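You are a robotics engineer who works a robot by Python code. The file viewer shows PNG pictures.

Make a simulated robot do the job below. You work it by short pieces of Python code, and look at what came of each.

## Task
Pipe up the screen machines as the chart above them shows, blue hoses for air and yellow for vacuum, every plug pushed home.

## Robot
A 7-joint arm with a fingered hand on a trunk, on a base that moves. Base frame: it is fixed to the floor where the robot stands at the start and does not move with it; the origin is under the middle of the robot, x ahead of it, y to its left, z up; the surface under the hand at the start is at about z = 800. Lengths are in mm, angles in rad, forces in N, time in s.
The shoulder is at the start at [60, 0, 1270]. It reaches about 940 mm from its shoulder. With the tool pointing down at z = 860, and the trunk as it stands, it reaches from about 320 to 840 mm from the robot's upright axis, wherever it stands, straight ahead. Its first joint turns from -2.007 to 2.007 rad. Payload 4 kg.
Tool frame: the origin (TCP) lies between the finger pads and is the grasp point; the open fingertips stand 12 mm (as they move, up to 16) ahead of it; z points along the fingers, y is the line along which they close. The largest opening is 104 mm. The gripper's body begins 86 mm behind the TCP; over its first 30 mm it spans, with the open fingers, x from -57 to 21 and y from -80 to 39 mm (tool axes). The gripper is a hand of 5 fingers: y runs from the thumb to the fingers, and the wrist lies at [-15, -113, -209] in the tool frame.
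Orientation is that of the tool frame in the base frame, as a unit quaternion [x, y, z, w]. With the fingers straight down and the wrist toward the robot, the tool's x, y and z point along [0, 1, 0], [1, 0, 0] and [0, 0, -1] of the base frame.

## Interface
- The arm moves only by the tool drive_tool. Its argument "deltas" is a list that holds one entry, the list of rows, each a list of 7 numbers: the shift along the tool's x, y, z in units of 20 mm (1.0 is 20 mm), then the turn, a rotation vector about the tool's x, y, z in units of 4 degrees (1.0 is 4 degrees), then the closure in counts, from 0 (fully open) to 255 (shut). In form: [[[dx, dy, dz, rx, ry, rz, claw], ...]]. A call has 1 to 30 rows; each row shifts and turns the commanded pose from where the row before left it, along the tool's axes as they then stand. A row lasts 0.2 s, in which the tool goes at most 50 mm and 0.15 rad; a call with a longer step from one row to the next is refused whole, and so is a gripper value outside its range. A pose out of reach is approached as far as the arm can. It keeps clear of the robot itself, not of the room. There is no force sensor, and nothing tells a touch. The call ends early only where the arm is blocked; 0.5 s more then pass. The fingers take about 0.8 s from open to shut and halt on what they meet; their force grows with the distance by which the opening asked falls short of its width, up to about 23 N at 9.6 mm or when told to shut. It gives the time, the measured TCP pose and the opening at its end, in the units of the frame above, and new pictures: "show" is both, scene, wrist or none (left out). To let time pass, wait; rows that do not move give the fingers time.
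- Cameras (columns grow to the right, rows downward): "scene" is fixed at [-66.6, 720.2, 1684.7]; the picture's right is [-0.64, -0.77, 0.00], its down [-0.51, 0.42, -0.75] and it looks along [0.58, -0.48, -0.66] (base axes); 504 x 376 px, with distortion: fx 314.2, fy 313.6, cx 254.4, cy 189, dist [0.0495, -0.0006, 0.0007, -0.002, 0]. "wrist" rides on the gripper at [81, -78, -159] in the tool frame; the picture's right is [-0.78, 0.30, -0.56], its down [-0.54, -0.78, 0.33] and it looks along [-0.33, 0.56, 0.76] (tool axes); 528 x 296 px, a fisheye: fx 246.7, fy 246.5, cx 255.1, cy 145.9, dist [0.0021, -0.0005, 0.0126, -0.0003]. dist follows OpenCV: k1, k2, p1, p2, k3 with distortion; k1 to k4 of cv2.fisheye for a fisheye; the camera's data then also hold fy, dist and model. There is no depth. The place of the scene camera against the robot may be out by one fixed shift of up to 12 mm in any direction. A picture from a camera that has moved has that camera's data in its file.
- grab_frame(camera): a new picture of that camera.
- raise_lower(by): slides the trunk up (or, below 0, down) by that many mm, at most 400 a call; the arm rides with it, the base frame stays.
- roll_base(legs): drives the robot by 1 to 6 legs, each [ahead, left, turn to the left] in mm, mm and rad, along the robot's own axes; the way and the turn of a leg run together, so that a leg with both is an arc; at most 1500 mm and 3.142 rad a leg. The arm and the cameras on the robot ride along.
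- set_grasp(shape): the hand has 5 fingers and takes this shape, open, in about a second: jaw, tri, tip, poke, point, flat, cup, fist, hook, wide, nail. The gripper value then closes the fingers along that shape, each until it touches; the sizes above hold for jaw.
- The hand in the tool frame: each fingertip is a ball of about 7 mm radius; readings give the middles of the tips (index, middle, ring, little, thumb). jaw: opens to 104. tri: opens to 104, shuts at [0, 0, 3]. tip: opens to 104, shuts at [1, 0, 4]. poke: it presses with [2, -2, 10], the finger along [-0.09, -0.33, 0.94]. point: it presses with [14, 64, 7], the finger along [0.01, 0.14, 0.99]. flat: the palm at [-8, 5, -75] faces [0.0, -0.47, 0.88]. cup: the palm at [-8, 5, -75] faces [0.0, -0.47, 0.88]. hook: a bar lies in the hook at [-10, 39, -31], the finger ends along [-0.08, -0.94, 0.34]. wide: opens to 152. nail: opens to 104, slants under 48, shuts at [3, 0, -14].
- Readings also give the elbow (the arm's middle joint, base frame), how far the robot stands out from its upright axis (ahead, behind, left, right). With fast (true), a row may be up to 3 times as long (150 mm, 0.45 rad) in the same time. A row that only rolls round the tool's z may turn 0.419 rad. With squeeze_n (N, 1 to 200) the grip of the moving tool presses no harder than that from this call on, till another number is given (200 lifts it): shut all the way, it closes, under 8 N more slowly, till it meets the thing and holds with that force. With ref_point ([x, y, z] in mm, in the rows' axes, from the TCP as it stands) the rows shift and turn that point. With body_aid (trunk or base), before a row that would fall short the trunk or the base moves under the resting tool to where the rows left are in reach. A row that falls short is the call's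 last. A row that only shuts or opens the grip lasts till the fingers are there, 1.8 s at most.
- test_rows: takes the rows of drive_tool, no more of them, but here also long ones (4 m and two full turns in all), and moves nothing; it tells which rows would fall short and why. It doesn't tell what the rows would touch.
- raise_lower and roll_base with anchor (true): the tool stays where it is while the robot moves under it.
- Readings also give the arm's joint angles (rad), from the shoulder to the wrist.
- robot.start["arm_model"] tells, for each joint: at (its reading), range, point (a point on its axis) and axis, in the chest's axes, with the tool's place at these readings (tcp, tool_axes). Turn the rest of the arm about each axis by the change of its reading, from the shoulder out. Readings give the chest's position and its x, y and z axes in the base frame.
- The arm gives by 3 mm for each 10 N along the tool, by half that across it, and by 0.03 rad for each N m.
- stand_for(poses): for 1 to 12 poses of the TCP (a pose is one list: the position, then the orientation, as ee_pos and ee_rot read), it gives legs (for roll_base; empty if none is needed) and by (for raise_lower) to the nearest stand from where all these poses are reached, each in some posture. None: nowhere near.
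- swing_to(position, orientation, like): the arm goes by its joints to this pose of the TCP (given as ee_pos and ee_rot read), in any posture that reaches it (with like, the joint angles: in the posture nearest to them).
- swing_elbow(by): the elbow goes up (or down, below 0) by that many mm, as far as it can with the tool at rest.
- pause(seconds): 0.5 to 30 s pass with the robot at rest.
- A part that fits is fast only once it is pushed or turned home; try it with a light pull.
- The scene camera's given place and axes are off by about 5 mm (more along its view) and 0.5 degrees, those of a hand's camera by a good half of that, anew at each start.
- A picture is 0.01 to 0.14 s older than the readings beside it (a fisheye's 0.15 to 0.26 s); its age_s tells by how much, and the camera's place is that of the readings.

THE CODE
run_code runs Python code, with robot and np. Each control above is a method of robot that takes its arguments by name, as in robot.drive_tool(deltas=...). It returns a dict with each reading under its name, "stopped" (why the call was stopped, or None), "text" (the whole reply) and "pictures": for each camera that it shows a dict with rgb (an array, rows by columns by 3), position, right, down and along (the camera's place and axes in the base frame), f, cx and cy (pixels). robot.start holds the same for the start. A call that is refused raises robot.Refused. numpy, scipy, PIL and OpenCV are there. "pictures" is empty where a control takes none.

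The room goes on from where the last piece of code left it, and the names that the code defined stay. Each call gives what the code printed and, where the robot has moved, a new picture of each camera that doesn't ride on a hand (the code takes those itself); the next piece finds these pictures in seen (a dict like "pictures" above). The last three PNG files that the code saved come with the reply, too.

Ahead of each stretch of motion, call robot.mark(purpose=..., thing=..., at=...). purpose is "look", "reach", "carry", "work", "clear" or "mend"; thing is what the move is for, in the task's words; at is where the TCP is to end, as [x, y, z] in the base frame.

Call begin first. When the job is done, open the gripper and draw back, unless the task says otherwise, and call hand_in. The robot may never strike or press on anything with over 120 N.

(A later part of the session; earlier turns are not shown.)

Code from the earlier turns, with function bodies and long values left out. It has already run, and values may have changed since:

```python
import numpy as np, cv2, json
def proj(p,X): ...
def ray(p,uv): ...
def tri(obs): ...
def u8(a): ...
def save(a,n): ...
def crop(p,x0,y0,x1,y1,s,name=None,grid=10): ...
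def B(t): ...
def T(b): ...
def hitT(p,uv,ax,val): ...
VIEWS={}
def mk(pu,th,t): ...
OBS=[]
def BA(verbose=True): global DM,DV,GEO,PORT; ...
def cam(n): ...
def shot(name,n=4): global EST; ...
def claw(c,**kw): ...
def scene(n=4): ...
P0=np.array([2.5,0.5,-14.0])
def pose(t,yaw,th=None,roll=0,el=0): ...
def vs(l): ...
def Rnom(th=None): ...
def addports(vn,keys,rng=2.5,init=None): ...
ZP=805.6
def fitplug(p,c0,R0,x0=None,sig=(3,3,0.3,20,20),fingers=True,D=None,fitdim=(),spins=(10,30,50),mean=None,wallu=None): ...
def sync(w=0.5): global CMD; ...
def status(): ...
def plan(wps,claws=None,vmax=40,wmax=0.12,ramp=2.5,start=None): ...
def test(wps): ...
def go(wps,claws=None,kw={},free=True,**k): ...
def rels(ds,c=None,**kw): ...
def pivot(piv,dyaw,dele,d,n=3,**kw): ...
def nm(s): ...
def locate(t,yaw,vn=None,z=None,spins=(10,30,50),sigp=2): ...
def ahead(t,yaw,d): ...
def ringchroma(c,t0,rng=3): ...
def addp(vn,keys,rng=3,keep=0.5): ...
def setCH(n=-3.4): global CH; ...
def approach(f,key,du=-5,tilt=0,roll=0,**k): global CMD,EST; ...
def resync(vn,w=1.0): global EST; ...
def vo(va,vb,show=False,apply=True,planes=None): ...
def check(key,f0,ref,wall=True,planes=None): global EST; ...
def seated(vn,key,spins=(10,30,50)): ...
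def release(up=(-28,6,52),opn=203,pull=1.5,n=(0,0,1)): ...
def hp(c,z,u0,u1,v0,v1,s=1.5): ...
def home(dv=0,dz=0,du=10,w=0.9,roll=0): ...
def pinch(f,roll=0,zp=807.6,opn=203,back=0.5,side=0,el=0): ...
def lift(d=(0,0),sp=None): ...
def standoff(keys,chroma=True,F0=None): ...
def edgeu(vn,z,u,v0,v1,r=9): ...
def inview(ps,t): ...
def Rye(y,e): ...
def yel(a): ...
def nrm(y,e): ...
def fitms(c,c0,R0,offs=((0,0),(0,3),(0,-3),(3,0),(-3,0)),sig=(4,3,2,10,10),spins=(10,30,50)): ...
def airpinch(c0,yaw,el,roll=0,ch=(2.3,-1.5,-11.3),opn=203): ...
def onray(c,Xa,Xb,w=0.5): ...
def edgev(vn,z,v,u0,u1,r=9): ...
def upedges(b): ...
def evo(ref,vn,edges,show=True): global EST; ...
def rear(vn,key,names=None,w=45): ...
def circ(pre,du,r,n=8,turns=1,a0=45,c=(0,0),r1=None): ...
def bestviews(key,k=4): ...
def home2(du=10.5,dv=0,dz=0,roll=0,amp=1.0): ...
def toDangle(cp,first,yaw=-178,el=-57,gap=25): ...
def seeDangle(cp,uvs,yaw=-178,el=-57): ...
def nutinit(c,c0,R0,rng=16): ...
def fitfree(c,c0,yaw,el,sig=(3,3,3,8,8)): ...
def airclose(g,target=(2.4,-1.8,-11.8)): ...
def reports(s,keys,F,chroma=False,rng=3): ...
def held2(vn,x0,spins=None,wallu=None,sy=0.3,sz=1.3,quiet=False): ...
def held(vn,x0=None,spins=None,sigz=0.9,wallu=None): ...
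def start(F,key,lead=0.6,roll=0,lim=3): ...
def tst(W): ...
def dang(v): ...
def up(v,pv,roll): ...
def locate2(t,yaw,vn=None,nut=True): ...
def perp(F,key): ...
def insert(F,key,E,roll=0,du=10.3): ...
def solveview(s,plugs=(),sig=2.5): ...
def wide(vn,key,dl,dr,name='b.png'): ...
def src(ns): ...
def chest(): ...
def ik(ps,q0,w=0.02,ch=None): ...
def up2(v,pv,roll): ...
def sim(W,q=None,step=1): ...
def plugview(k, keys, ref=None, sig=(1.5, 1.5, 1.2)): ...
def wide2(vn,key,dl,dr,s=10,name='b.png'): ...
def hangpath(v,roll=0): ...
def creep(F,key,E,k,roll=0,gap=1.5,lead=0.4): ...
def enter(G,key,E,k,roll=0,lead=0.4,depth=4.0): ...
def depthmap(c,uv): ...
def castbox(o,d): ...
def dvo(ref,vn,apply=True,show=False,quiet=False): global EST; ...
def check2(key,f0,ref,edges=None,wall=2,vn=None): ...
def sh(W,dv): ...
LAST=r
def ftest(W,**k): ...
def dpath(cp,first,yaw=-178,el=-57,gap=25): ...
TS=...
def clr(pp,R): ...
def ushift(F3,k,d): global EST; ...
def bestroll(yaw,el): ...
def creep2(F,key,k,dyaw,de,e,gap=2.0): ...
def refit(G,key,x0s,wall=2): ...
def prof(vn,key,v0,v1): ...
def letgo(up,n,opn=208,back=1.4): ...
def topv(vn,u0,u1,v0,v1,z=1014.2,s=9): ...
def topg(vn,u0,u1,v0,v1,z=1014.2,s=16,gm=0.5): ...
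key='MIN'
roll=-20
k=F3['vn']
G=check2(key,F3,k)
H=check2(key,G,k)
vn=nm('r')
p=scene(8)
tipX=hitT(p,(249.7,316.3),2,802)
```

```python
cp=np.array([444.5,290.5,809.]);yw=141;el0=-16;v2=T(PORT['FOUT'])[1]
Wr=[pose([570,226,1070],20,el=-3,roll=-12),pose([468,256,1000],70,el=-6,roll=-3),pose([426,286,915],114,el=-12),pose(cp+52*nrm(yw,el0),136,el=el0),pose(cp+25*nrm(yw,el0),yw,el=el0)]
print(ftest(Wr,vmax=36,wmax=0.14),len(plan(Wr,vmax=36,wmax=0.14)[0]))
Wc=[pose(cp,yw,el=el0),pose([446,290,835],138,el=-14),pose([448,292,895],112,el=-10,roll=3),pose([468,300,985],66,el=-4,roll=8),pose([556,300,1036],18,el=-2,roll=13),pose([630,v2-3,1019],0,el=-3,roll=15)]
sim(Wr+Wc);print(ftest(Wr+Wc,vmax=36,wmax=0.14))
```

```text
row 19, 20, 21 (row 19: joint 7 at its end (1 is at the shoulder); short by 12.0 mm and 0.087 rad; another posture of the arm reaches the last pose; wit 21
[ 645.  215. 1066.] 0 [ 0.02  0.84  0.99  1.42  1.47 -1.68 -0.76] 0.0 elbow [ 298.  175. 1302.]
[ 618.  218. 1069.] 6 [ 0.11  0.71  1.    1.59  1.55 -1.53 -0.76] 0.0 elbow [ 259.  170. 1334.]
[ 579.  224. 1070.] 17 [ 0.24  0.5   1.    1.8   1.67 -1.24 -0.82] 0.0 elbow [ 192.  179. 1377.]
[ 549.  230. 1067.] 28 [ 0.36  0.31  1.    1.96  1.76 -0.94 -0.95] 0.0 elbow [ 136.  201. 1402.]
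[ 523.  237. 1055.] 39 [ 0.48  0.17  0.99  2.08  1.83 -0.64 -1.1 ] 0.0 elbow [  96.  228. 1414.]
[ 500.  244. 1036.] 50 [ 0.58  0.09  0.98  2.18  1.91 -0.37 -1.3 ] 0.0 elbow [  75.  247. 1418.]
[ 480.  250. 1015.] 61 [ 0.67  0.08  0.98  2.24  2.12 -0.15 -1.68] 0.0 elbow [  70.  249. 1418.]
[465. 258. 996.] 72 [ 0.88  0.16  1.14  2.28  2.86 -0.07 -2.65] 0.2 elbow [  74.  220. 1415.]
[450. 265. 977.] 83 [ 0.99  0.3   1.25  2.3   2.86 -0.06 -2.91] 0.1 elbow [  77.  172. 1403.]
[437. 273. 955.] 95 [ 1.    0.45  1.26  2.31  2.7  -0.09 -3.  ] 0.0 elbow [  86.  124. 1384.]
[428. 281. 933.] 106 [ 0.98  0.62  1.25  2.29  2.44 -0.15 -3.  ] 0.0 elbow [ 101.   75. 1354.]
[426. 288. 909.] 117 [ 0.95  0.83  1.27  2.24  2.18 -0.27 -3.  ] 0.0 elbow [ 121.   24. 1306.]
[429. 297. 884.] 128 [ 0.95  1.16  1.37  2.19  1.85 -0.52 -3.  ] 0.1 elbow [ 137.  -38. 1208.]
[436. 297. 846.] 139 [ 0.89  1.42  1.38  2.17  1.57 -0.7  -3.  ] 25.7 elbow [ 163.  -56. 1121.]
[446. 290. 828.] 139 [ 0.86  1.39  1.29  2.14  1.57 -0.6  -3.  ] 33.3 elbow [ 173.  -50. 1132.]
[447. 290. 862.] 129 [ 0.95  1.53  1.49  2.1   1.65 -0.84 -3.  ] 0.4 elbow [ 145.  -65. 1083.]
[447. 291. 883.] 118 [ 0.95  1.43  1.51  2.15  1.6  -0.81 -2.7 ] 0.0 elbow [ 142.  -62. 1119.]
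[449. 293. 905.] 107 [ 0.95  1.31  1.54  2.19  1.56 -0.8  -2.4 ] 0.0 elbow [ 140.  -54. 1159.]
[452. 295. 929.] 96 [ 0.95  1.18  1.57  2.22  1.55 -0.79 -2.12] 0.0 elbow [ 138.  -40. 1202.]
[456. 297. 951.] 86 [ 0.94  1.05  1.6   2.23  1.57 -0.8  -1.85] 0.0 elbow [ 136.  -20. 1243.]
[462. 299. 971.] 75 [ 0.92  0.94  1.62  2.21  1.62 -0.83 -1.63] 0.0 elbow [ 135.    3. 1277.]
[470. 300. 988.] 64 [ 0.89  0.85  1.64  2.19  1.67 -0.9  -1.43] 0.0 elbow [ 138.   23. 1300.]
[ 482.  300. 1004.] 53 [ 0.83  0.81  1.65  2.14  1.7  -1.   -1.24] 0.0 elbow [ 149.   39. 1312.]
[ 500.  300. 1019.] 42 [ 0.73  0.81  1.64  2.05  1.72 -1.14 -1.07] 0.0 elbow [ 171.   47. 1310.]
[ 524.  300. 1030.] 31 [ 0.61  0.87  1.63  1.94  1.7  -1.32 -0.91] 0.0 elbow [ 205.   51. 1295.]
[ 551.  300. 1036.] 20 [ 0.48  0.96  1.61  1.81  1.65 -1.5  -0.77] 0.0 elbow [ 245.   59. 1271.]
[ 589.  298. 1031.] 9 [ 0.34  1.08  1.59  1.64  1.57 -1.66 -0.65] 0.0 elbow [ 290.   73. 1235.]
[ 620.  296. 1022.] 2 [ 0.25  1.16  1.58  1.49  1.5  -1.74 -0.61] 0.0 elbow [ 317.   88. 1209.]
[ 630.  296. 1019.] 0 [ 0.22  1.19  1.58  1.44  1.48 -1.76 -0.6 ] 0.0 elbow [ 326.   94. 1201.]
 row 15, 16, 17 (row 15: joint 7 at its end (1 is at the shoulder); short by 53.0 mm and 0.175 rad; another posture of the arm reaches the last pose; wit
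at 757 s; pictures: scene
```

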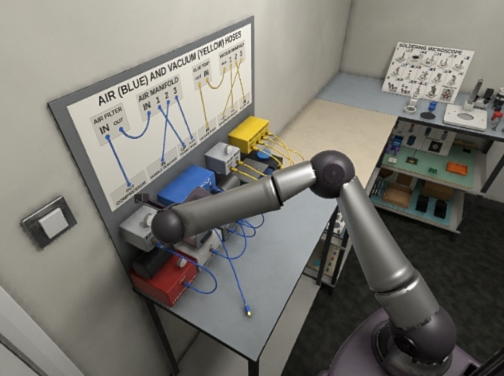

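```python
el0=-10
Wr=[pose([565,226,1070],8,el=-2,roll=-13),pose([452,262,1000],30,el=0,roll=-6),pose([418,290,905],66,el=2,roll=-4),pose([428,298,862],105,el=0,roll=-3),pose(cp+25*nrm(yw,el0),yw,el=el0)]
Wc=[pose(cp,yw,el=el0),pose([446,290,832],138,el=-8),pose([446,290,868],104,el=0,roll=-2),pose([448,294,915],66,el=2,roll=0),pose([478,300,1000],32,el=0,roll=6),pose([560,300,1036],12,el=-2,roll=13),pose([630,v2-3,1019],0,el=-3,roll=15)]
sim(Wr+Wc);print(ftest(Wr,vmax=36,wmax=0.14));print(ftest(Wr+Wc,vmax=36,wmax=0.14))
```

```text
[ 643.  215. 1067.] -1 [ 0.02  0.84  0.99  1.42  1.47 -1.69 -0.74] 0.0 elbow [ 298.  175. 1302.]
[ 608.  219. 1069.] 3 [ 0.1   0.71  1.    1.59  1.58 -1.58 -0.71] 0.0 elbow [ 259.  172. 1335.]
[ 550.  229. 1068.] 10 [ 0.22  0.46  1.    1.85  1.74 -1.31 -0.71] 0.0 elbow [ 184.  189. 1384.]
[ 499.  243. 1044.] 19 [ 0.31  0.25  1.    2.09  1.81 -1.02 -0.69] 0.0 elbow [ 123.  220. 1409.]
[ 457.  259. 1007.] 28 [ 0.36  0.12  1.    2.3   1.73 -0.75 -0.6 ] 0.0 elbow [  88.  245. 1417.]
[439. 271. 974.] 39 [ 0.42  0.14  1.    2.43  1.41 -0.57 -0.42] 0.0 elbow [  89.  240. 1416.]
[426. 281. 941.] 50 [ 0.48  0.26  0.99  2.51  0.91 -0.55 -0.18] 0.0 elbow [ 116.  205. 1407.]
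[419. 288. 914.] 61 [ 0.58  0.44  0.97  2.54  0.5  -0.57 -0.1 ] 0.0 elbow [ 144.  152. 1385.]
[418. 292. 896.] 72 [ 0.68  0.59  0.95  2.51  0.21 -0.51 -0.16] 0.0 elbow [ 154.  106. 1361.]
[421. 295. 882.] 84 [ 0.74  0.69  0.94  2.45 -0.01 -0.38 -0.22] 0.0 elbow [ 156.   73. 1338.]
[425. 297. 871.] 95 [ 0.78  0.79  0.94  2.36 -0.27 -0.22 -0.2 ] 0.0 elbow [ 158.   48. 1317.]
[428. 298. 861.] 106 [ 0.83  0.91  0.99  2.27 -0.51 -0.03 -0.21] 0.0 elbow [ 157.   16. 1284.]
[432. 297. 854.] 117 [ 0.83  0.98  1.02  2.19 -0.39  0.12 -0.51] 0.0 elbow [ 163.    4. 1265.]
[435. 296. 848.] 128 [ 0.79  1.01  1.03  2.11 -0.37  0.26 -0.7 ] 0.0 elbow [ 175.    2. 1255.]
[440. 294. 837.] 139 [ 0.75  1.06  1.03  2.02 -0.42  0.39 -0.82] 0.0 elbow [ 191.    0. 1241.]
[446. 290. 828.] 139 [ 0.74  1.1   1.02  1.99 -0.46  0.42 -0.8 ] 0.0 elbow [ 197.   -5. 1227.]
[446. 290. 848.] 128 [ 0.78  1.03  1.03  2.06 -0.36  0.31 -0.7 ] 0.0 elbow [ 179.    0. 1250.]
[446. 290. 857.] 117 [ 0.81  0.98  1.02  2.13 -0.35  0.18 -0.54] 0.0 elbow [ 168.    5. 1265.]
[446. 290. 866.] 106 [ 0.82  0.91  1.    2.2  -0.3   0.04 -0.39] 0.0 elbow [ 161.   18. 1284.]
[446. 290. 878.] 95 [ 0.79  0.8   0.98  2.28 -0.   -0.11 -0.45] 0.0 elbow [ 158.   44. 1312.]
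[447. 292. 891.] 84 [ 0.74  0.7   0.99  2.35  0.23 -0.25 -0.42] 0.0 elbow [ 156.   71. 1337.]
[447. 293. 905.] 72 [ 0.68  0.59  1.    2.39  0.46 -0.36 -0.36] 0.0 elbow [ 154.  106. 1361.]
[449. 295. 924.] 61 [ 0.59  0.45  1.01  2.41  0.79 -0.4  -0.36] 0.0 elbow [ 143.  150. 1385.]
[456. 297. 953.] 50 [ 0.51  0.29  1.03  2.36  1.33 -0.4  -0.58] 0.0 elbow [ 120.  196. 1404.]
[468. 299. 983.] 39 [ 0.44  0.21  1.04  2.26  1.84 -0.52 -0.83] 0.0 elbow [ 105.  221. 1412.]
[ 487.  300. 1008.] 28 [ 0.38  0.23  1.04  2.12  2.06 -0.72 -0.88] 0.0 elbow [ 115.  218. 1410.]
[ 531.  300. 1031.] 18 [ 0.3   0.39  1.04  1.89  2.11 -0.98 -0.84] 0.0 elbow [ 161.  191. 1393.]
[ 585.  299. 1033.] 7 [ 0.18  0.61  1.03  1.64  2.05 -1.22 -0.73] 0.0 elbow [ 227.  169. 1356.]
[ 619.  297. 1023.] 2 [ 0.11  0.74  1.03  1.49  1.99 -1.32 -0.68] 0.0 elbow [ 266.  164. 1327.]
[ 630.  296. 1019.] 0 [ 0.09  0.79  1.03  1.44  1.97 -1.35 -0.66] 0.0 elbow [ 278.  164. 1317.]
ok
ok
at 757 s; pictures: scene
```

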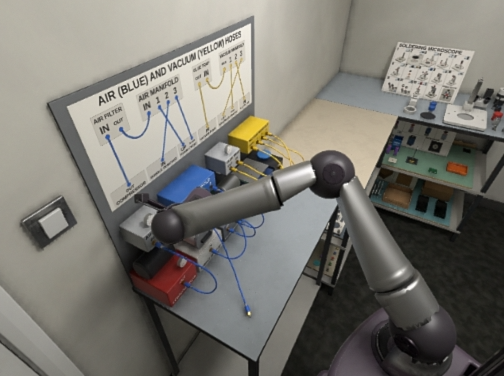

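```python
A_,B_=np.array([660,197.]),np.array([457,281.]);nv=np.array([-(B_-A_)[1],(B_-A_)[0],0])
def onplane(uv):
    r=T(ray(p,uv));o=T(p['position']);return o+r*((np.r_[A_,0]-o)@nv)/(r@nv)
UH=np.array([onplane(uv) for uv in [(216,231),(222,242),(228,257),(234,272),(239,287),(244.5,303)]]);print(UH.round(0))
UH=np.vstack([[673,197,1014],[640,205,1005],UH])
CL=np.array([[613,330,850],[559,334,861],[522,336,905],[510,336,947],[535,338,990],[590,340,1010],[673,342,1014]],float)
ML=np.array([[613,188,850],[560,182,862],[525,165,905],[520,150,945],[560,135,985],[673,114,1014]],float)
def dens(P): return np.vstack([np.linspace(a,b,8) for a,b in zip(P[:-1],P[1:])])
HS=TS+[((3,55,-45),10),((3,60,-70),14),((-15,58,-70),12),((-32,52,-70),12),((-48,45,-70),11),((-48,25,-55),10),((-30,35,-45),10),((-20,20,-100),30),((-15,-40,-110),38),((-15,-113,-209),48),((81,-78,-159),25)]
def hclr(W,hoses):
    ps,_=plan(W,vmax=25,wmax=0.1)
    for pp,R in ps:
        X=T(np.array([pp+R@np.array(q,float) for q,r in HS]));r=np.array([r for q,r in HS])
        print(T(pp+R@P0).round(0),round(yel(R@Rnom()[:,0])[0]),[int((np.linalg.norm(X[:,None]-dens(h)[None],axis=2).min(1)-r).min()) for h in hoses],'table',int((X[:,2]-r).min()-799.6))
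hclr(Wr+Wc,[UH,CL,ML])
```

```text
[[ 577.  231. 1016.]
 [ 552.  242.  994.]
 [ 529.  251.  952.]
 [ 505.  261.  908.]
 [ 485.  269.  857.]
 [ 463.  279.  802.]]
[ 650.  214. 1066.] -2 [52, 86, 91] table 243
[ 635.  216. 1067.] 0 [50, 87, 94] table 246
[ 610.  219. 1069.] 3 [46, 86, 98] table 249
[ 586.  222. 1070.] 6 [42, 84, 102] table 251
[ 561.  227. 1070.] 9 [48, 86, 106] table 252
[ 537.  232. 1065.] 13 [57, 85, 106] table 248
[ 515.  238. 1055.] 16 [62, 81, 106] table 239
[ 495.  245. 1042.] 20 [65, 82, 108] table 227
[ 476.  251. 1027.] 23 [69, 87, 110] table 212
[ 459.  258. 1010.] 27 [74, 91, 109] table 196
[448. 265. 993.] 33 [74, 93, 108] table 180
[440. 270. 977.] 38 [70, 93, 103] table 165
[433. 275. 960.] 44 [65, 91, 101] table 148
[426. 280. 943.] 50 [60, 89, 100] table 131
[422. 285. 928.] 55 [54, 87, 97] table 116
[419. 288. 914.] 61 [49, 86, 95] table 102
[418. 290. 904.] 67 [41, 82, 92] table 92
[418. 292. 895.] 73 [34, 76, 89] table 84
[420. 294. 888.] 78 [29, 69, 84] table 77
[421. 295. 882.] 84 [26, 63, 79] table 71
[423. 296. 876.] 90 [20, 55, 76] table 65
[425. 297. 871.] 95 [12, 48, 74] table 60
[427. 298. 866.] 101 [7, 42, 75] table 55
[429. 298. 860.] 107 [0, 36, 77] table 50
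[430. 298. 857.] 112 [-2, 30, 80] table 46
[432. 297. 854.] 118 [-6, 25, 84] table 43
[434. 297. 851.] 123 [-4, 22, 86] table 41
[436. 296. 847.] 129 [-6, 20, 84] table 37
[438. 295. 842.] 134 [-3, 21, 79] table 33
[441. 293. 835.] 140 [-7, 21, 73] table 27
[444. 291. 813.] 141 [-9, 32, 67] table 5
[446. 290. 828.] 139 [-10, 22, 65] table 20
[446. 290. 840.] 133 [-9, 15, 68] table 31
[446. 290. 847.] 128 [-7, 16, 72] table 38
[446. 290. 853.] 122 [-3, 19, 74] table 43
[446. 290. 857.] 117 [-6, 24, 71] table 47
[446. 290. 861.] 111 [-7, 30, 66] table 51
[446. 290. 866.] 105 [-2, 37, 62] table 56
[446. 290. 873.] 100 [-6, 42, 58] table 63
[446. 290. 879.] 94 [-3, 46, 57] table 69
[446. 291. 885.] 88 [3, 51, 57] table 75
[447. 292. 892.] 83 [7, 55, 60] table 82
[447. 292. 899.] 77 [9, 58, 63] table 90
[448. 293. 907.] 71 [13, 59, 68] table 98
[448. 294. 916.] 66 [18, 61, 74] table 107
[450. 295. 927.] 60 [24, 61, 78] table 119
[453. 296. 941.] 54 [31, 58, 84] table 133
[457. 298. 957.] 49 [37, 56, 91] table 148
[463. 299. 973.] 43 [43, 57, 100] table 164
[470. 300. 988.] 37 [48, 60, 109] table 178
[ 478.  300. 1001.] 32 [50, 60, 114] table 191
[ 493.  300. 1013.] 26 [46, 53, 115] table 203
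[ 515.  300. 1025.] 21 [39, 43, 115] table 214
[ 539.  300. 1033.] 17 [35, 41, 114] table 221
[ 563.  300. 1036.] 11 [29, 35, 114] table 224
[ 588.  299. 1033.] 7 [24, 25, 111] table 221
[ 612.  297. 1027.] 3 [23, 18, 105] table 214
[ 626.  296. 1021.] 1 [20, 12, 101] table 209
[ 630.  296. 1019.] 0 [18, 10, 100] table 206
at 757 s; pictures: none, as the robot has not moved
```

```python
c=cam('r202');SP=dens(np.array([(211,226),(216,231),(222,242),(228,257),(234,272),(239,287),(244.5,303)],float));out=[]
for uv in [(280.3,263),(284,280),(287,295)]:
    best=min(((np.abs(np.array(tri([(p,q),(c,uv)])[1])).sum(),i) for i,q in enumerate(SP)));X,e=tri([(p,SP[best[1]]),(c,uv)]);print(T(X).round(0),SP[best[1]].round(0),e);out.append(T(X))
for uv,z in [((239,287),838),((239,287),830),((244.5,303),815)]: print(hitT(p,uv,2,z).round(0))
```

```text
[583. 210. 956.] [220. 239.] [array([-0.,  0.]), array([ 0. , -0.1])]
[565. 217. 930.] [225. 248.] [array([-0., -0.]), array([ 0., -0.])]
[549. 226. 909.] [228. 257.] [array([-0.1,  0.2]), array([ 0.2, -0.4])]
[492. 259. 838.]
[495. 255. 830.]
[459. 285. 815.]
at 757 s; pictures: none, as the robot has not moved
```

```python
UH=np.array([[673,197,1014],[640,200,1005],[610,204,985],[583,210,956],[565,217,930],[549,226,909],[520,242,870],[492,259,838],[459,281,815]],float)
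el0=-14
Wr[-2]=pose([428,299,866],105,el=-2,roll=-3);Wr[-1]=pose(cp+25*nrm(yw,el0),yw,el=el0)
hclr(Wr,[UH,CL,ML]);print(ftest(Wr,vmax=36,wmax=0.13),len(plan(Wr,vmax=36,wmax=0.13)[0]))
```

```text
[ 650.  214. 1066.] -2 [53, 86, 91] table 243
[ 635.  216. 1067.] 0 [59, 87, 94] table 246
[ 611.  219. 1069.] 3 [66, 86, 98] table 249
[ 587.  222. 1070.] 5 [78, 84, 102] table 251
[ 563.  226. 1070.] 8 [90, 86, 105] table 252
[ 539.  232. 1065.] 12 [99, 85, 106] table 248
[ 517.  238. 1056.] 16 [107, 82, 106] table 240
[ 497.  244. 1043.] 19 [113, 81, 108] table 228
[ 479.  250. 1029.] 23 [117, 86, 109] table 214
[ 462.  257. 1013.] 27 [119, 90, 109] table 199
[449. 264. 996.] 32 [117, 93, 108] table 183
[441. 269. 980.] 37 [112, 93, 104] table 168
[434. 274. 963.] 43 [106, 92, 101] table 151
[428. 279. 947.] 49 [99, 89, 101] table 134
[423. 283. 931.] 54 [92, 88, 97] table 119
[419. 287. 917.] 60 [85, 86, 95] table 105
[418. 290. 906.] 65 [78, 83, 93] table 94
[418. 292. 898.] 71 [73, 77, 90] table 87
[419. 294. 892.] 77 [69, 71, 87] table 80
[421. 295. 886.] 82 [65, 64, 82] table 75
[422. 297. 881.] 88 [59, 56, 78] table 70
[424. 298. 876.] 93 [52, 49, 76] table 65
[426. 299. 871.] 99 [45, 42, 76] table 60
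[428. 299. 867.] 104 [37, 35, 78] table 56
[429. 299. 861.] 110 [31, 30, 81] table 51
[431. 299. 856.] 115 [28, 26, 85] table 46
[433. 298. 851.] 120 [25, 23, 90] table 41
[435. 298. 846.] 126 [21, 22, 92] table 36
[436. 297. 842.] 131 [20, 22, 88] table 32
[438. 296. 837.] 137 [16, 22, 84] table 28
[439. 295. 834.] 140 [15, 22, 81] table 26
[440. 294. 833.] 141 [14, 22, 80] table 25
ok 25
at 757 s; pictures: scene
```

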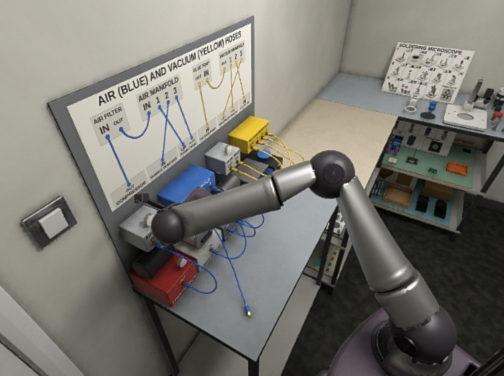

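```python
mk('reach','last blue hose, free plug',cp)
go(Wr,[206]*len(Wr),vmax=36,wmax=0.13)
vn=nm('h');c=shot(vn,6);f2=fitfree(c,B(cp),141,-16);crop(c,0,0,528,296,3,'b.png',grid=20)
```

```text
t 762.6 pinch [438.5 294.7 836. ] yaw 140.8 el -13.8 roll -0.2 gap 18.7 dev [-1.3  0.4  2.8] [ 0.26 -0.   -0.11] q [0.607, 0.894, 0.846, 2.054, 0.108, 0.311, -1.325] [2.7, 16.4, -14.1] [2.4, -17.1, -15.4]
init 0.31 [1 0] fit [445.8 290.1 810. ] [142.2 -18.5] cost 0.24 [0.1 0.2 0.5 0.6 1.2 2.9]
at 763 s; pictures: scene, a.png, b.png
```

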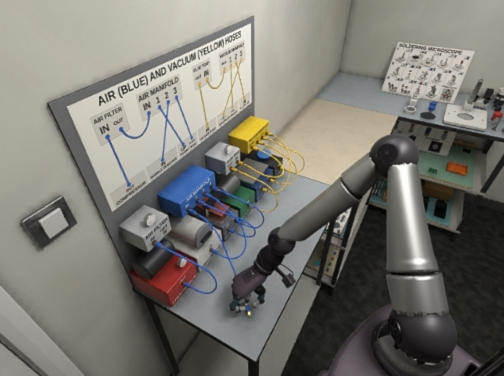

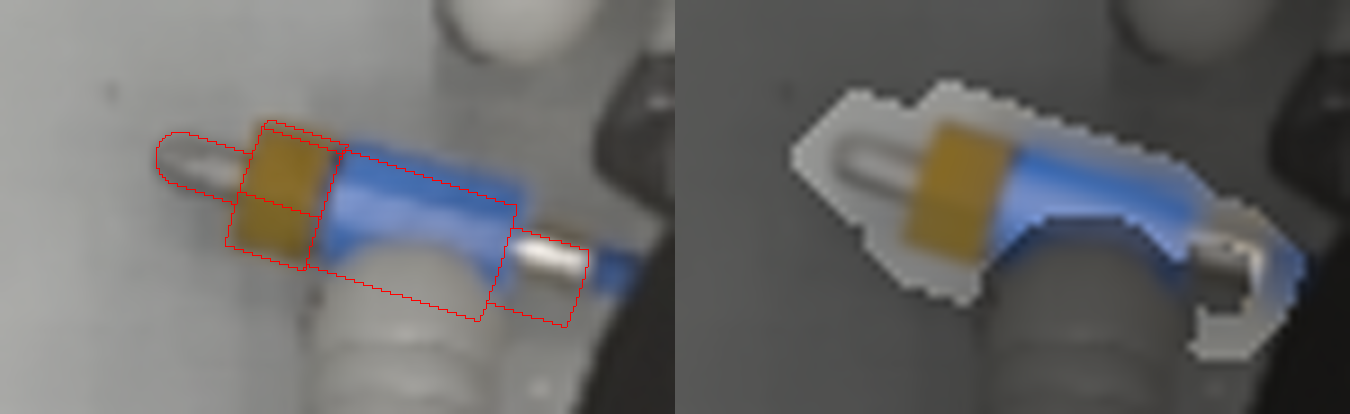

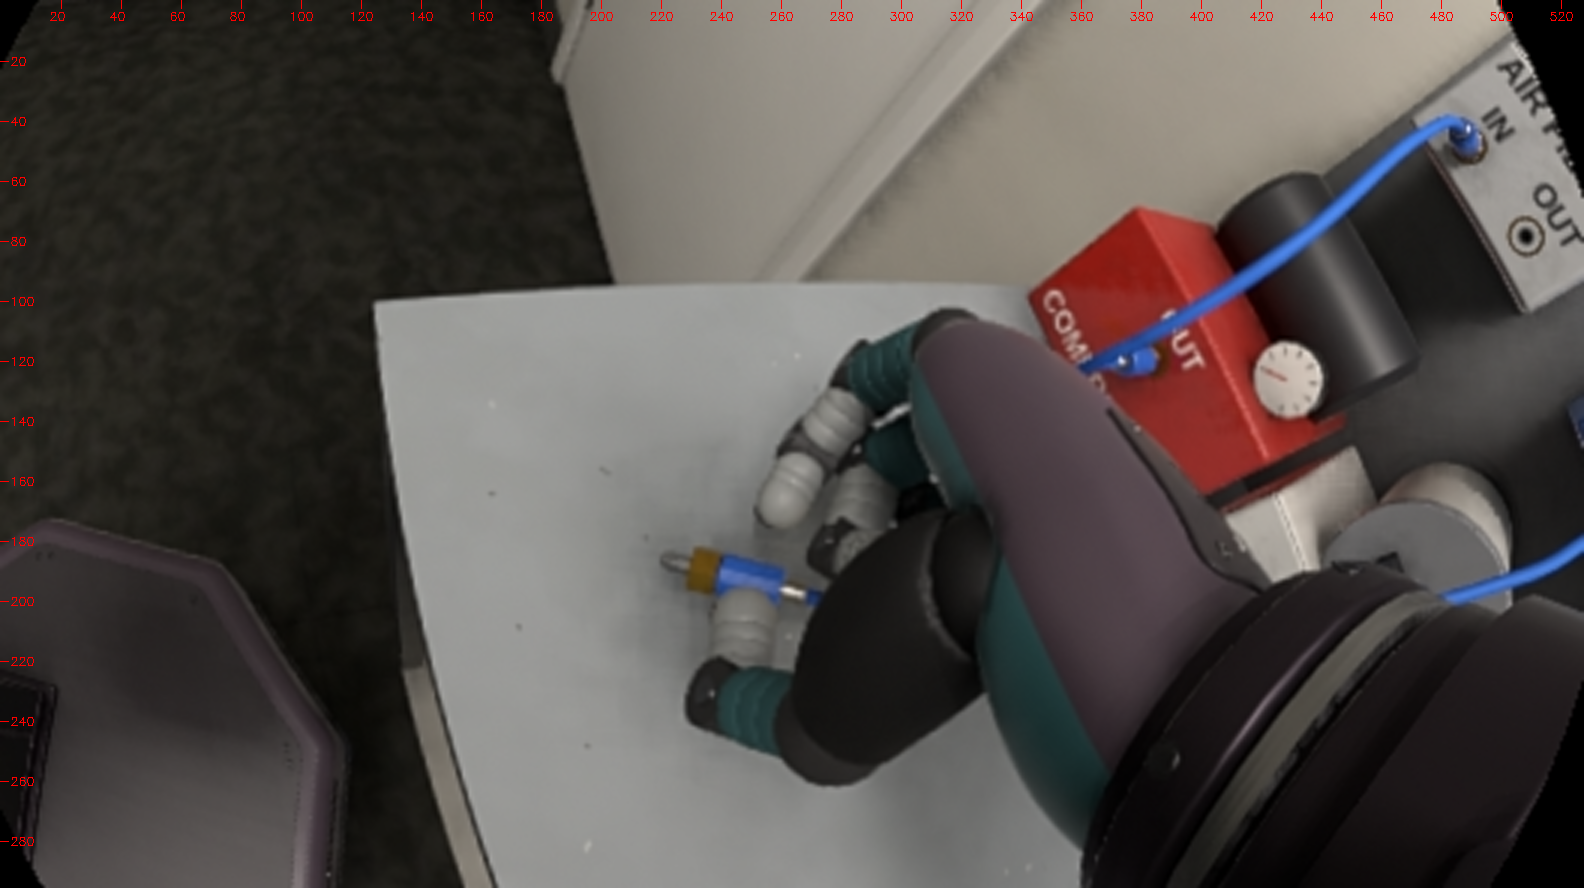

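```python
fs=[]
for yy,ee in ((146,-20),(143,-25),(148,-16)):
    f_=fitplug(c,f2['c']+B([0.3,0.6,0.8]),Rye(yy,ee),sig=(3,3,2,8,8),spins=(10,30,50));print(T(f_['c']).round(1),np.round(yel(f_['a']),1),T(f_['tip']).round(1),round(f_['cost'],3));fs.append(f_)
f2=min(fs,key=lambda f:f['cost']);save(f2['img'],'a.png')
```

```text
[445.4 290.4 812.3] [143.4 -22.1] [426.  304.7 802.5] 0.195
[445.7 290.5 811.9] [143.5 -22.3] [426.3 304.8 802. ] 0.195
[446.  290.6 811.1] [143.5 -22.2] [426.6 305.  801.3] 0.2
at 763 s; pictures: a.png
```

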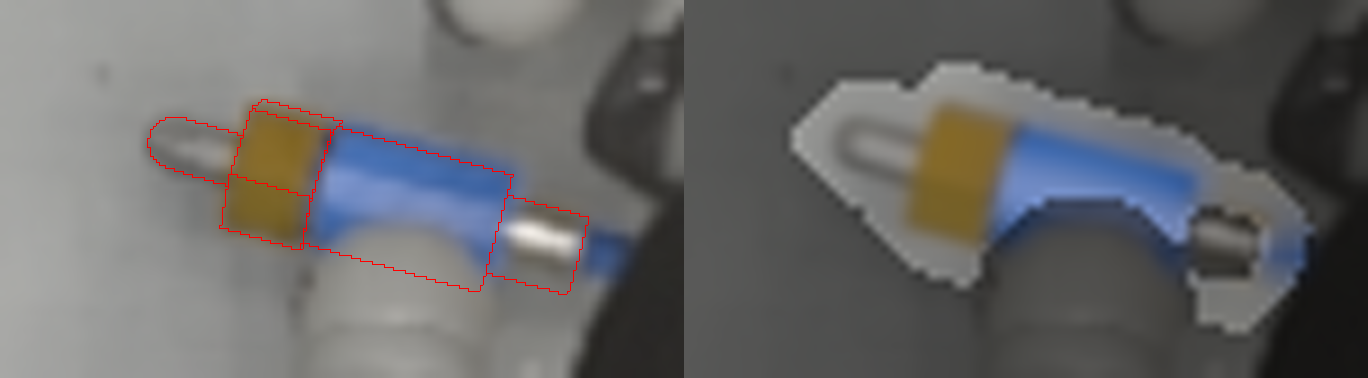

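```python
airpinch(f2['c'],142.5,-21,ch=(2.3,-1.5,-11.5),opn=205)
vn=nm('g');c=shot(vn,6);g=fitfree(c,f2['c'],143.5,-22)
tp,tR=c['tool2'];print((tR.T@(g['c']-tp)).round(1),(Rnom().T@tR.T@g['a']).round(2))
```

```text
t 764.0 pinch [447.8 293.3 813.4] yaw 142.7 el -21.0 roll 0.0 gap 20.2 dev [ 1.1  1.1 -0.9] [-0.    0.05  0.2 ] q [0.565, 0.929, 0.813, 2.077, 0.047, 0.164, -1.377] [3.1, 17.8, -12.6] [2.1, -17.9, -15.0]
init 0.32 [-1 -1] fit [445.3 291.  811.8] [143.8 -19.6] cost 0.30 [0.1 0.2 0.3 0.4 0.6 1.2]
[  2.8  -2.9 -12.6] [1.   0.02 0.03]
at 764 s; pictures: scene, a.png
```

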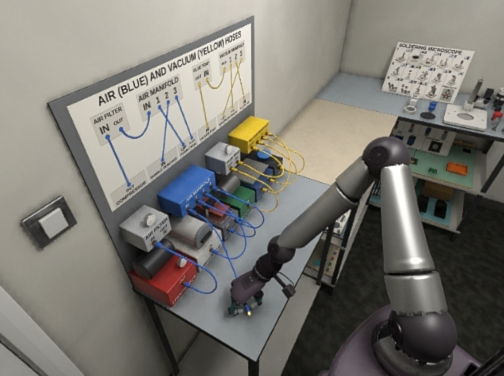

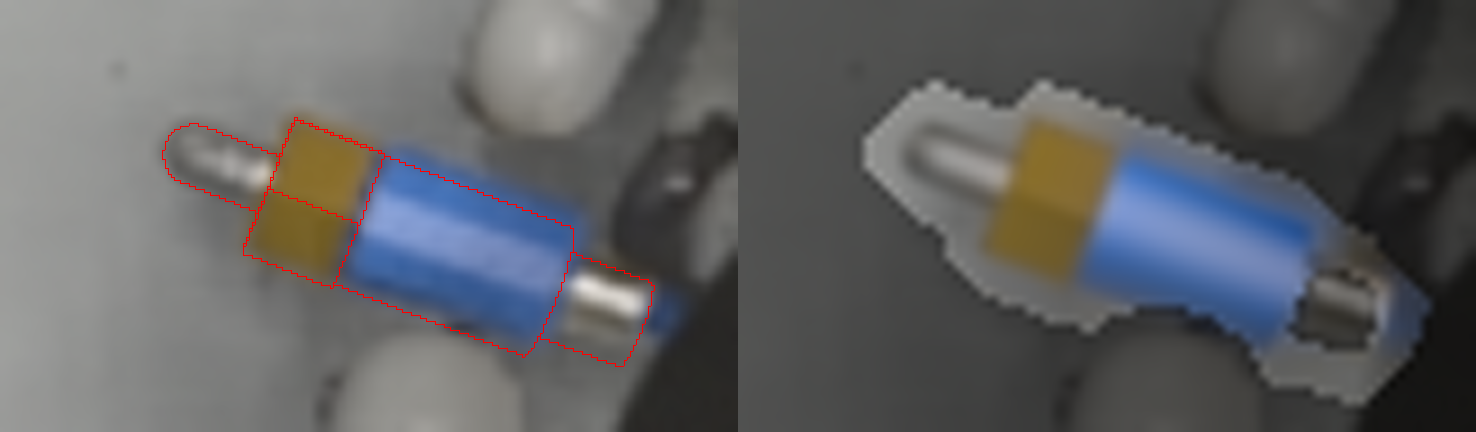

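```python
F=airclose(g,target=(2.7,-2.4,-12.3))
sync(1.0);key='FOUT';roll=25
Wc=[pose([447,288,836],139,el=-19),pose([457,280,892],118,el=-13,roll=4),pose([490,276,982],74,el=-5,roll=13),pose([562,288,1038],22,el=-2,roll=23),pose([630,v2-3,1018],0,el=-2,roll=roll)]
sim(Wc);print(ftest(Wc,vmax=24,wmax=0.11,ramp=3),len(plan(Wc,vmax=24,wmax=0.11,ramp=3)[0]))
print(ftest(Wc+[pose([692,v2-3,1016],-2,el=-3,roll=roll)],vmax=24,wmax=0.11,ramp=3))
hclr(Wc+[pose([691,v2-2.5,1016],-2,el=-3,roll=roll)],[np.vstack([CL,[706,342.7,1014.2]]),ML])
```

```text
shift [-0.4 -0.4  0.3]
t 765.8 pinch [447.8 293.2 813.4] yaw 142.7 el -21.0 roll 0.0 gap 8.0 dev [ 1.   1.  -0.9] [-0.    0.05  0.2 ] q [0.565, 0.929, 0.813, 2.077, 0.047, 0.164, -1.377] [4.8, 8.5, -14.2] [2.3, -13.0, -15.3]
c205 x [ 0.2 -0.   0.9  3.1  1.  26.1] ym 0.2 cost 0.35 tip [425.4 304.9 801.5] centre [445.7 291.2 810.3] yaw 146.1 el -19.9
[447. 291. 824.] 141 [ 0.57  0.9   0.82  2.08  0.1   0.18 -1.38] 0.0 elbow [ 217.   52. 1289.]
[448. 286. 850.] 135 [ 0.59  0.8   0.83  2.1   0.22  0.21 -1.34] 0.0 elbow [ 201.   67. 1314.]
[453. 282. 876.] 125 [ 0.58  0.69  0.83  2.11  0.24  0.22 -1.11] 0.0 elbow [ 186.   91. 1340.]
[459. 280. 899.] 115 [ 0.57  0.6   0.82  2.11  0.2   0.23 -0.82] 0.0 elbow [ 172.  115. 1360.]
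[465. 278. 923.] 105 [ 0.55  0.5   0.82  2.11  0.14  0.25 -0.53] 0.0 elbow [ 158.  139. 1377.]
[472. 277. 945.] 94 [ 0.53  0.42  0.82  2.1   0.04  0.28 -0.19] 0.0 elbow [ 144.  160. 1390.]
[481. 276. 966.] 84 [ 0.51  0.36  0.82  2.07 -0.09  0.34  0.17] 0.0 elbow [ 135.  178. 1398.]
[490. 276. 983.] 74 [ 0.48  0.33  0.82  2.04 -0.22  0.41  0.51] 0.0 elbow [ 130.  189. 1403.]
[501. 277. 998.] 63 [ 0.44  0.3   0.82  2.   -0.33  0.47  0.83] 0.0 elbow [ 126.  198. 1405.]
[ 514.  279. 1014.] 52 [ 0.4   0.29  0.82  1.95 -0.43  0.56  1.13] 0.0 elbow [ 127.  203. 1406.]
[ 528.  282. 1027.] 41 [ 0.35  0.31  0.82  1.89 -0.51  0.66  1.41] 0.0 elbow [ 135.  203. 1404.]
[ 546.  285. 1036.] 31 [ 0.29  0.35  0.82  1.81 -0.59  0.78  1.67] 0.0 elbow [ 151.  199. 1399.]
[ 567.  289. 1038.] 20 [ 0.23  0.43  0.82  1.72 -0.68  0.89  1.92] 0.0 elbow [ 175.  192. 1390.]
[ 599.  292. 1030.] 9 [ 0.14  0.55  0.82  1.6  -0.79  1.01  2.19] 0.0 elbow [ 214.  185. 1370.]
[ 622.  295. 1021.] 2 [ 0.09  0.64  0.82  1.5  -0.85  1.08  2.32] 0.0 elbow [ 242.  182. 1353.]
[ 630.  296. 1018.] 0 [ 0.07  0.67  0.82  1.47 -0.87  1.11  2.37] 0.0 elbow [ 251.  182. 1346.]
ok 28
ok
[447. 292. 818.] 142 [28, 82] table 10
[447. 289. 832.] 140 [21, 81] table 24
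[448. 286. 850.] 135 [15, 82] table 42
[450. 283. 864.] 130 [11, 82] table 56
[453. 282. 876.] 125 [12, 77] table 68
[456. 280. 888.] 120 [18, 72] table 79
[459. 279. 900.] 114 [26, 69] table 91
[462. 279. 912.] 109 [34, 67] table 103
[466. 278. 924.] 104 [42, 66] table 114
[469. 277. 936.] 99 [47, 65] table 126
[473. 277. 947.] 94 [50, 64] table 136
[477. 277. 957.] 88 [54, 62] table 147
[482. 276. 967.] 83 [57, 62] table 156
[486. 276. 976.] 78 [59, 62] table 165
[491. 276. 984.] 73 [61, 64] table 172
[497. 276. 992.] 67 [62, 66] table 180
[ 502.  277. 1000.] 62 [63, 70] table 187
[ 509.  278. 1008.] 56 [61, 74] table 195
[ 515.  279. 1015.] 51 [58, 78] table 202
[ 522.  281. 1022.] 45 [57, 82] table 209
[ 530.  282. 1028.] 40 [55, 85] table 214
[ 539.  284. 1033.] 35 [55, 89] table 219
[ 548.  286. 1036.] 29 [53, 91] table 221
[ 558.  287. 1038.] 24 [50, 92] table 222
[ 570.  289. 1037.] 18 [44, 92] table 221
[ 586.  292. 1031.] 13 [32, 91] table 215
[ 604.  294. 1024.] 7 [23, 88] table 207
[ 624.  296. 1019.] 2 [17, 89] table 202
[ 647.  296. 1017.] -1 [14, 90] table 200
[ 672.  296. 1016.] -1 [12, 92] table 199
[ 686.  296. 1016.] -2 [12, 94] table 199
[ 691.  296. 1016.] -2 [12, 94] table 199
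at 766 s; pictures: scene, a.png
```

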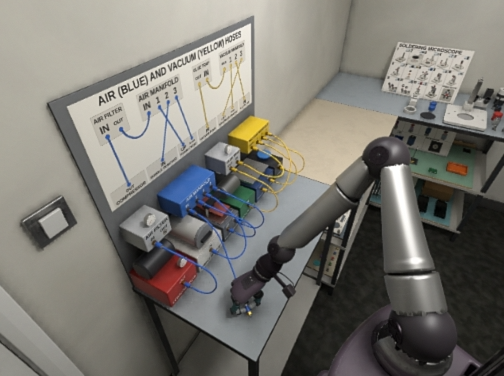

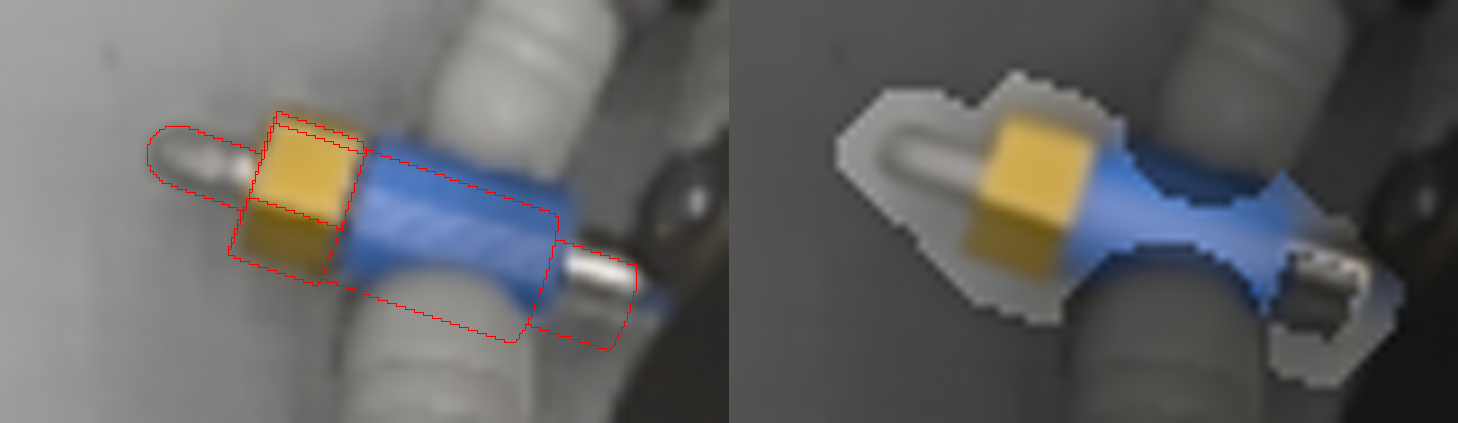

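```python
fs=[held('c205',np.array(x,float),sigz=1.5) for x in [(0,-0.5,2.5,4,-1,26),(0,-1,2,5,0,26),(0,-0.3,3.5,3,-3,26)]]
F=min(fs,key=lambda f:f['cost']);save(F['img'],'a.png')
```

```text
c205 x [-0.5 -0.1  3.8  2.3 -7.2 20.9] ym 0.2 cost 0.30 tip [426.6 304.6 801. ] centre [445.4 291.6 813.3] yaw 145.3 el -28.2
c205 x [-0.4 -0.2  3.8  2.9 -7.  21.3] ym 0.2 cost 0.30 tip [426.4 304.5 801.1] centre [445.4 291.6 813.3] yaw 146.0 el -28.0
c205 x [-0.4 -0.4  3.3  2.8 -7.6 21.8] ym 0.2 cost 0.30 tip [426.8 304.5 800.4] centre [445.7 291.6 812.9] yaw 145.9 el -28.6
at 766 s; pictures: a.png
```

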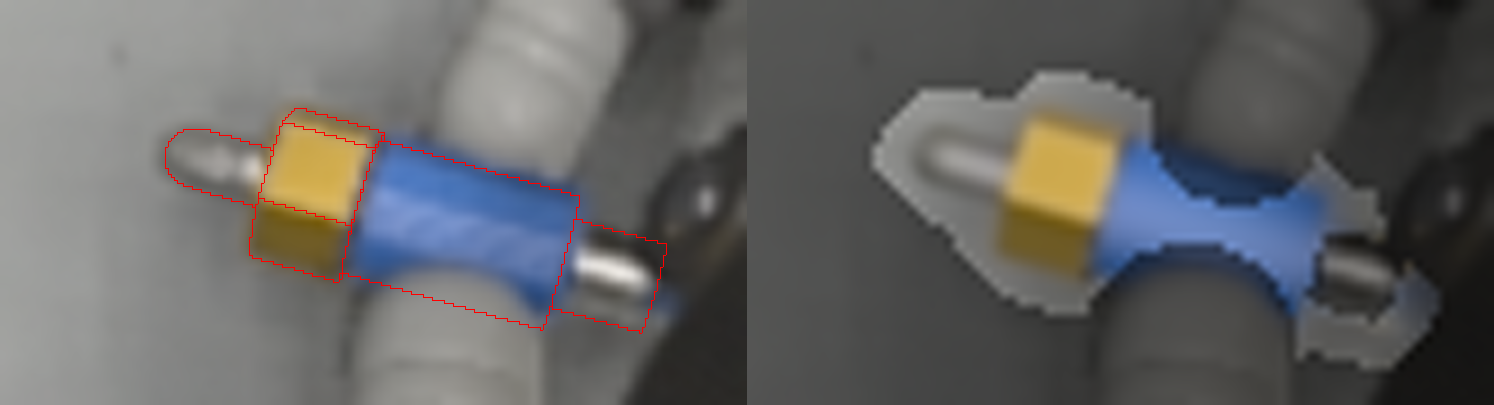

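```python
ims=[]
for vv in ('c156','c161','c172','c185','c195','c205'):
    f_=min([held(vv,np.array(x,float),sigz=1.5,spins=(10,30,50)) for x in [(0,-0.5,0.5,2,2,26),(0,-0.5,3,3,-4,26)]],key=lambda f:f['cost']);print(vv,f_['x'].round(1),VIEWS[vv]['tips'][[0,4]].tolist())
    ims.append(u8(255*(cv2.resize(VIEWS[vv]['rgb'][160:210,212:282].astype(np.float32),None,fx=7,fy=7,interpolation=cv2.INTER_CUBIC).clip(0,255)/255)**0.7))
save(np.vstack([np.hstack(ims[:3]),np.hstack(ims[3:])]),'a.png')
```

```text
c156 x [ 0.2  0.3  1.1  0.9 -2.2 42.3] ym 0.2 cost 0.24 tip [300.2 324.5 728.7] centre [312.8 325.4 751.4] yaw -176.1 el -61.0
c156 x [ 0.   0.4  1.3  0.2 -3.7 41.9] ym 0.2 cost 0.24 tip [300.7 324.8 728.6] centre [312.7 325.3 751.7] yaw -177.6 el -62.5
c156 [ 0.   0.4  1.3  0.2 -3.7 41.9] [[3.6, 8.8, -14.7], [3.2, -13.2, -15.7]]
c161 x [-0.7 -0.3 -2.1  5.   0.8 83. ] ym -0.7 cost 0.43 tip [315.9 290.  765.7] centre [332.5 304.6 779.4] yaw -138.7 el -31.7
c161 x [-1.2 -0.4  2.7  3.1 -6.4 10.2] ym -0.7 cost 0.49 tip [314.9 291.1 767. ] centre [329.8 304.8 783.4] yaw -137.4 el -39.0
c161 [-0.7 -0.3 -2.1  5.   0.8 83. ] [[2.9, 10.1, -13.8], [2.2, -12.7, -14.8]]
c172 x [-0.1 -0.1  0.5  3.8 -0.3 79.5] ym -0.2 cost 0.25 tip [313.  194.8 725.3] centre [321.4 200.5 749.2] yaw -146.2 el -67.1
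c172 x [-0.1  0.1  0.8  3.7 -0.5 79.2] ym -0.2 cost 0.26 tip [312.8 194.8 725.4] centre [321.2 200.3 749.4] yaw -146.4 el -67.4
c172 [-0.1 -0.1  0.5  3.8 -0.3 79.5] [[4.3, 9.3, -13.6], [3.6, -13.0, -15.0]]
c185 x [ 0.1  0.2  0.1  1.7  3.8 46.9] ym 0.2 cost 0.13 tip [302.4  91.5 726.9] centre [316.   92.5 749.1] yaw -176.0 el -58.6
c185 x [ 0.1  0.3  0.3  1.6  3.4 46.5] ym 0.2 cost 0.12 tip [302.4  91.5 726.9] centre [315.8  92.4 749.2] yaw -176.3 el -58.9
c185 [ 0.1  0.3  0.3  1.6  3.4 46.5] [[3.7, 8.4, -13.9], [3.5, -12.8, -14.5]]
c195 x [-0.8 -0.9  0.   0.7  0.8 33.4] ym -0.6 cost 0.21 tip [422.4 373.6 823.7] centre [419.8 347.7 823.4] yaw 84.1 el 0.8
c195 x [-0.7 -0.6  1.7  1.6  0.7 30.9] ym -0.6 cost 0.21 tip [421.8 373.7 825.4] centre [419.6 347.8 825.1] yaw 85.1 el 0.7
c195 [-0.7 -0.6  1.7  1.6  0.7 30.9] [[3.6, 9.8, -13.7], [2.7, -12.7, -16.4]]
c205 x [ 0.1 -0.1  0.7  2.6  0.4 25.8] ym 0.2 cost 0.35 tip [425.8 305.  801. ] centre [445.9 291.2 810.2] yaw 145.5 el -20.5
c205 x [-0.5 -0.1  4.3  2.2 -8.4 19.7] ym 0.2 cost 0.30 tip [426.7 304.6 801. ] centre [445.3 291.6 813.8] yaw 145.2 el -29.4
c205 [-0.5 -0.1  4.3  2.2 -8.4 19.7] [[4.8, 8.5, -14.2], [2.3, -13.0, -15.3]]
at 766 s; pictures: a.png
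```

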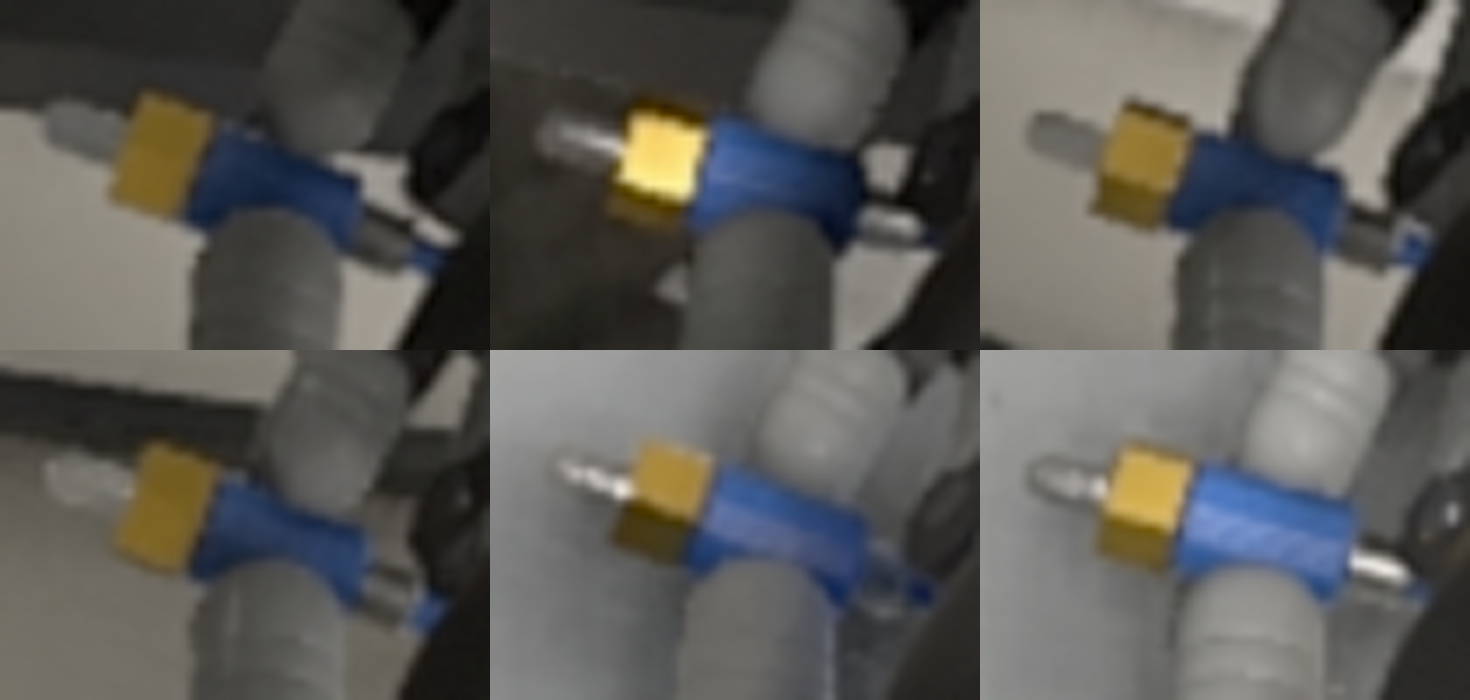

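```python
claw(255,squeeze_n=20)
vn=nm('c');shot(vn)
F=min([held(vn,np.array(x,float),sigz=1.5) for x in [(-.4,-0.2,3.5,2.5,-7,21),(0,-0.5,2,2,-3,26)]],key=lambda f:f['cost']);save(F['img'],'a.png')
```

```text
t 766.7 pinch [447.8 293.2 813.4] yaw 142.7 el -21.0 roll 0.0 gap 5.7 dev [ 0.1 -0.3  0.3] [ 0.05  0.02 -0.01] q [0.565, 0.929, 0.813, 2.077, 0.047, 0.164, -1.377] [3.3, 8.3, -14.3] [1.6, -11.7, -14.6]
c206 x [-0.5 -0.6  3.   3.  -8.  20.1] ym -0.3 cost 0.31 tip [427.1 304.4 800. ] centre [445.9 291.7 812.6] yaw 146.1 el -29.0
c206 x [-0.5 -0.7  2.1  3.2 -7.1 21.5] ym -0.3 cost 0.31 tip [427.2 304.4 799.5] centre [446.3 291.7 811.8] yaw 146.3 el -28.0
at 767 s; pictures: scene, a.png
```

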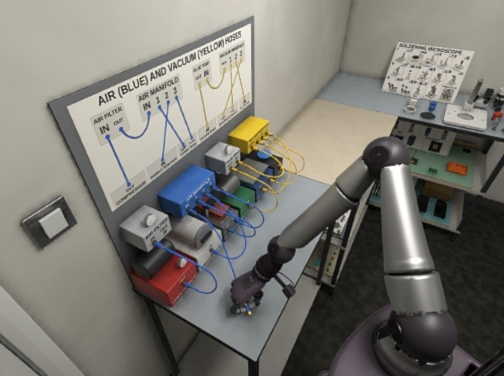

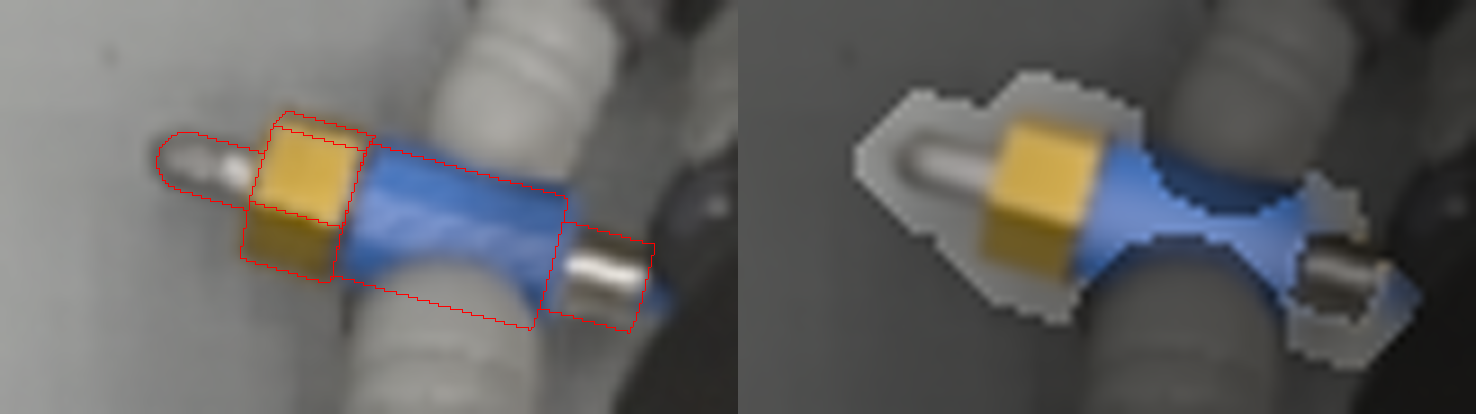

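```python
Wc=[pose([447,288,836],139,el=-18),pose([457,280,892],118,el=-11,roll=4),pose([490,276,982],74,el=-2,roll=13),pose([562,288,1038],22,el=3,roll=23),pose([630,v2-3,1018],0,el=4,roll=roll)]
print(ftest(Wc+[pose([692,v2-3,1016],-2,el=7,roll=roll)],vmax=24,wmax=0.11,ramp=3))
mk('carry','blue hose plug to air filter OUT',[630,v2-3,1018])
go(Wc,[255]*5,kw=dict(squeeze_n=20),vmax=24,wmax=0.11,ramp=3)
print(LAST['finger_gap'])
s=nm('s');p=shot(s,6);crop(p,0,0,528,296,3,'b.png',grid=20)
k_=addports(s,['FOUT'],rng=4)
print({kk:proj(cam(s),PORT[kk]).round(0).tolist() for kk in ('FIN','MIN','M1','M2','COMP','BUB')})
F2=min([held(s,np.array(x,float),sigz=1.2) for x in [F['x'],(0,-0.5,2,2,-2,22)]],key=lambda f:f['cost']);save(vs([F2['img'],k_]),'a.png')
```

```text
ok
t 772.8 pinch [ 629.6  297.1 1018.7] yaw -0.0 el 3.9 roll 24.8 gap 4.9 dev [-0.4  1.3  0.7] [-0.11  0.06 -0.01] q [-0.623, 0.492, -0.201, 1.567, -0.262, 0.75, 2.039] [3.3, 8.3, -14.3] [1.6, -11.7, -14.6]
4.9
s207 FOUT 0.14 [-0.2 -0.1]
{'FIN': [145.0, 200.0], 'MIN': [215.0, 45.0], 'M1': [234.0, 11.0], 'M2': [249.0, -14.0], 'COMP': [234.0, 202.0], 'BUB': [269.0, 113.0]}
s207 x [-0.4 -0.5  2.8  3.2 -7.  19.6] ym -0.3 cost 0.52 tip [ 656.   301.5 1018.7] centre [ 630.1  298.8 1019.1] yaw 5.8 el -1.0
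s207 x [-0.5  0.1  4.   2.  -8.9 19.2] ym -0.3 cost 0.51 tip [ 655.8  301.3 1019. ] centre [ 629.9  298.8 1020.5] yaw 5.5 el -3.2
at 773 s; pictures: scene, b.png, a.png
```

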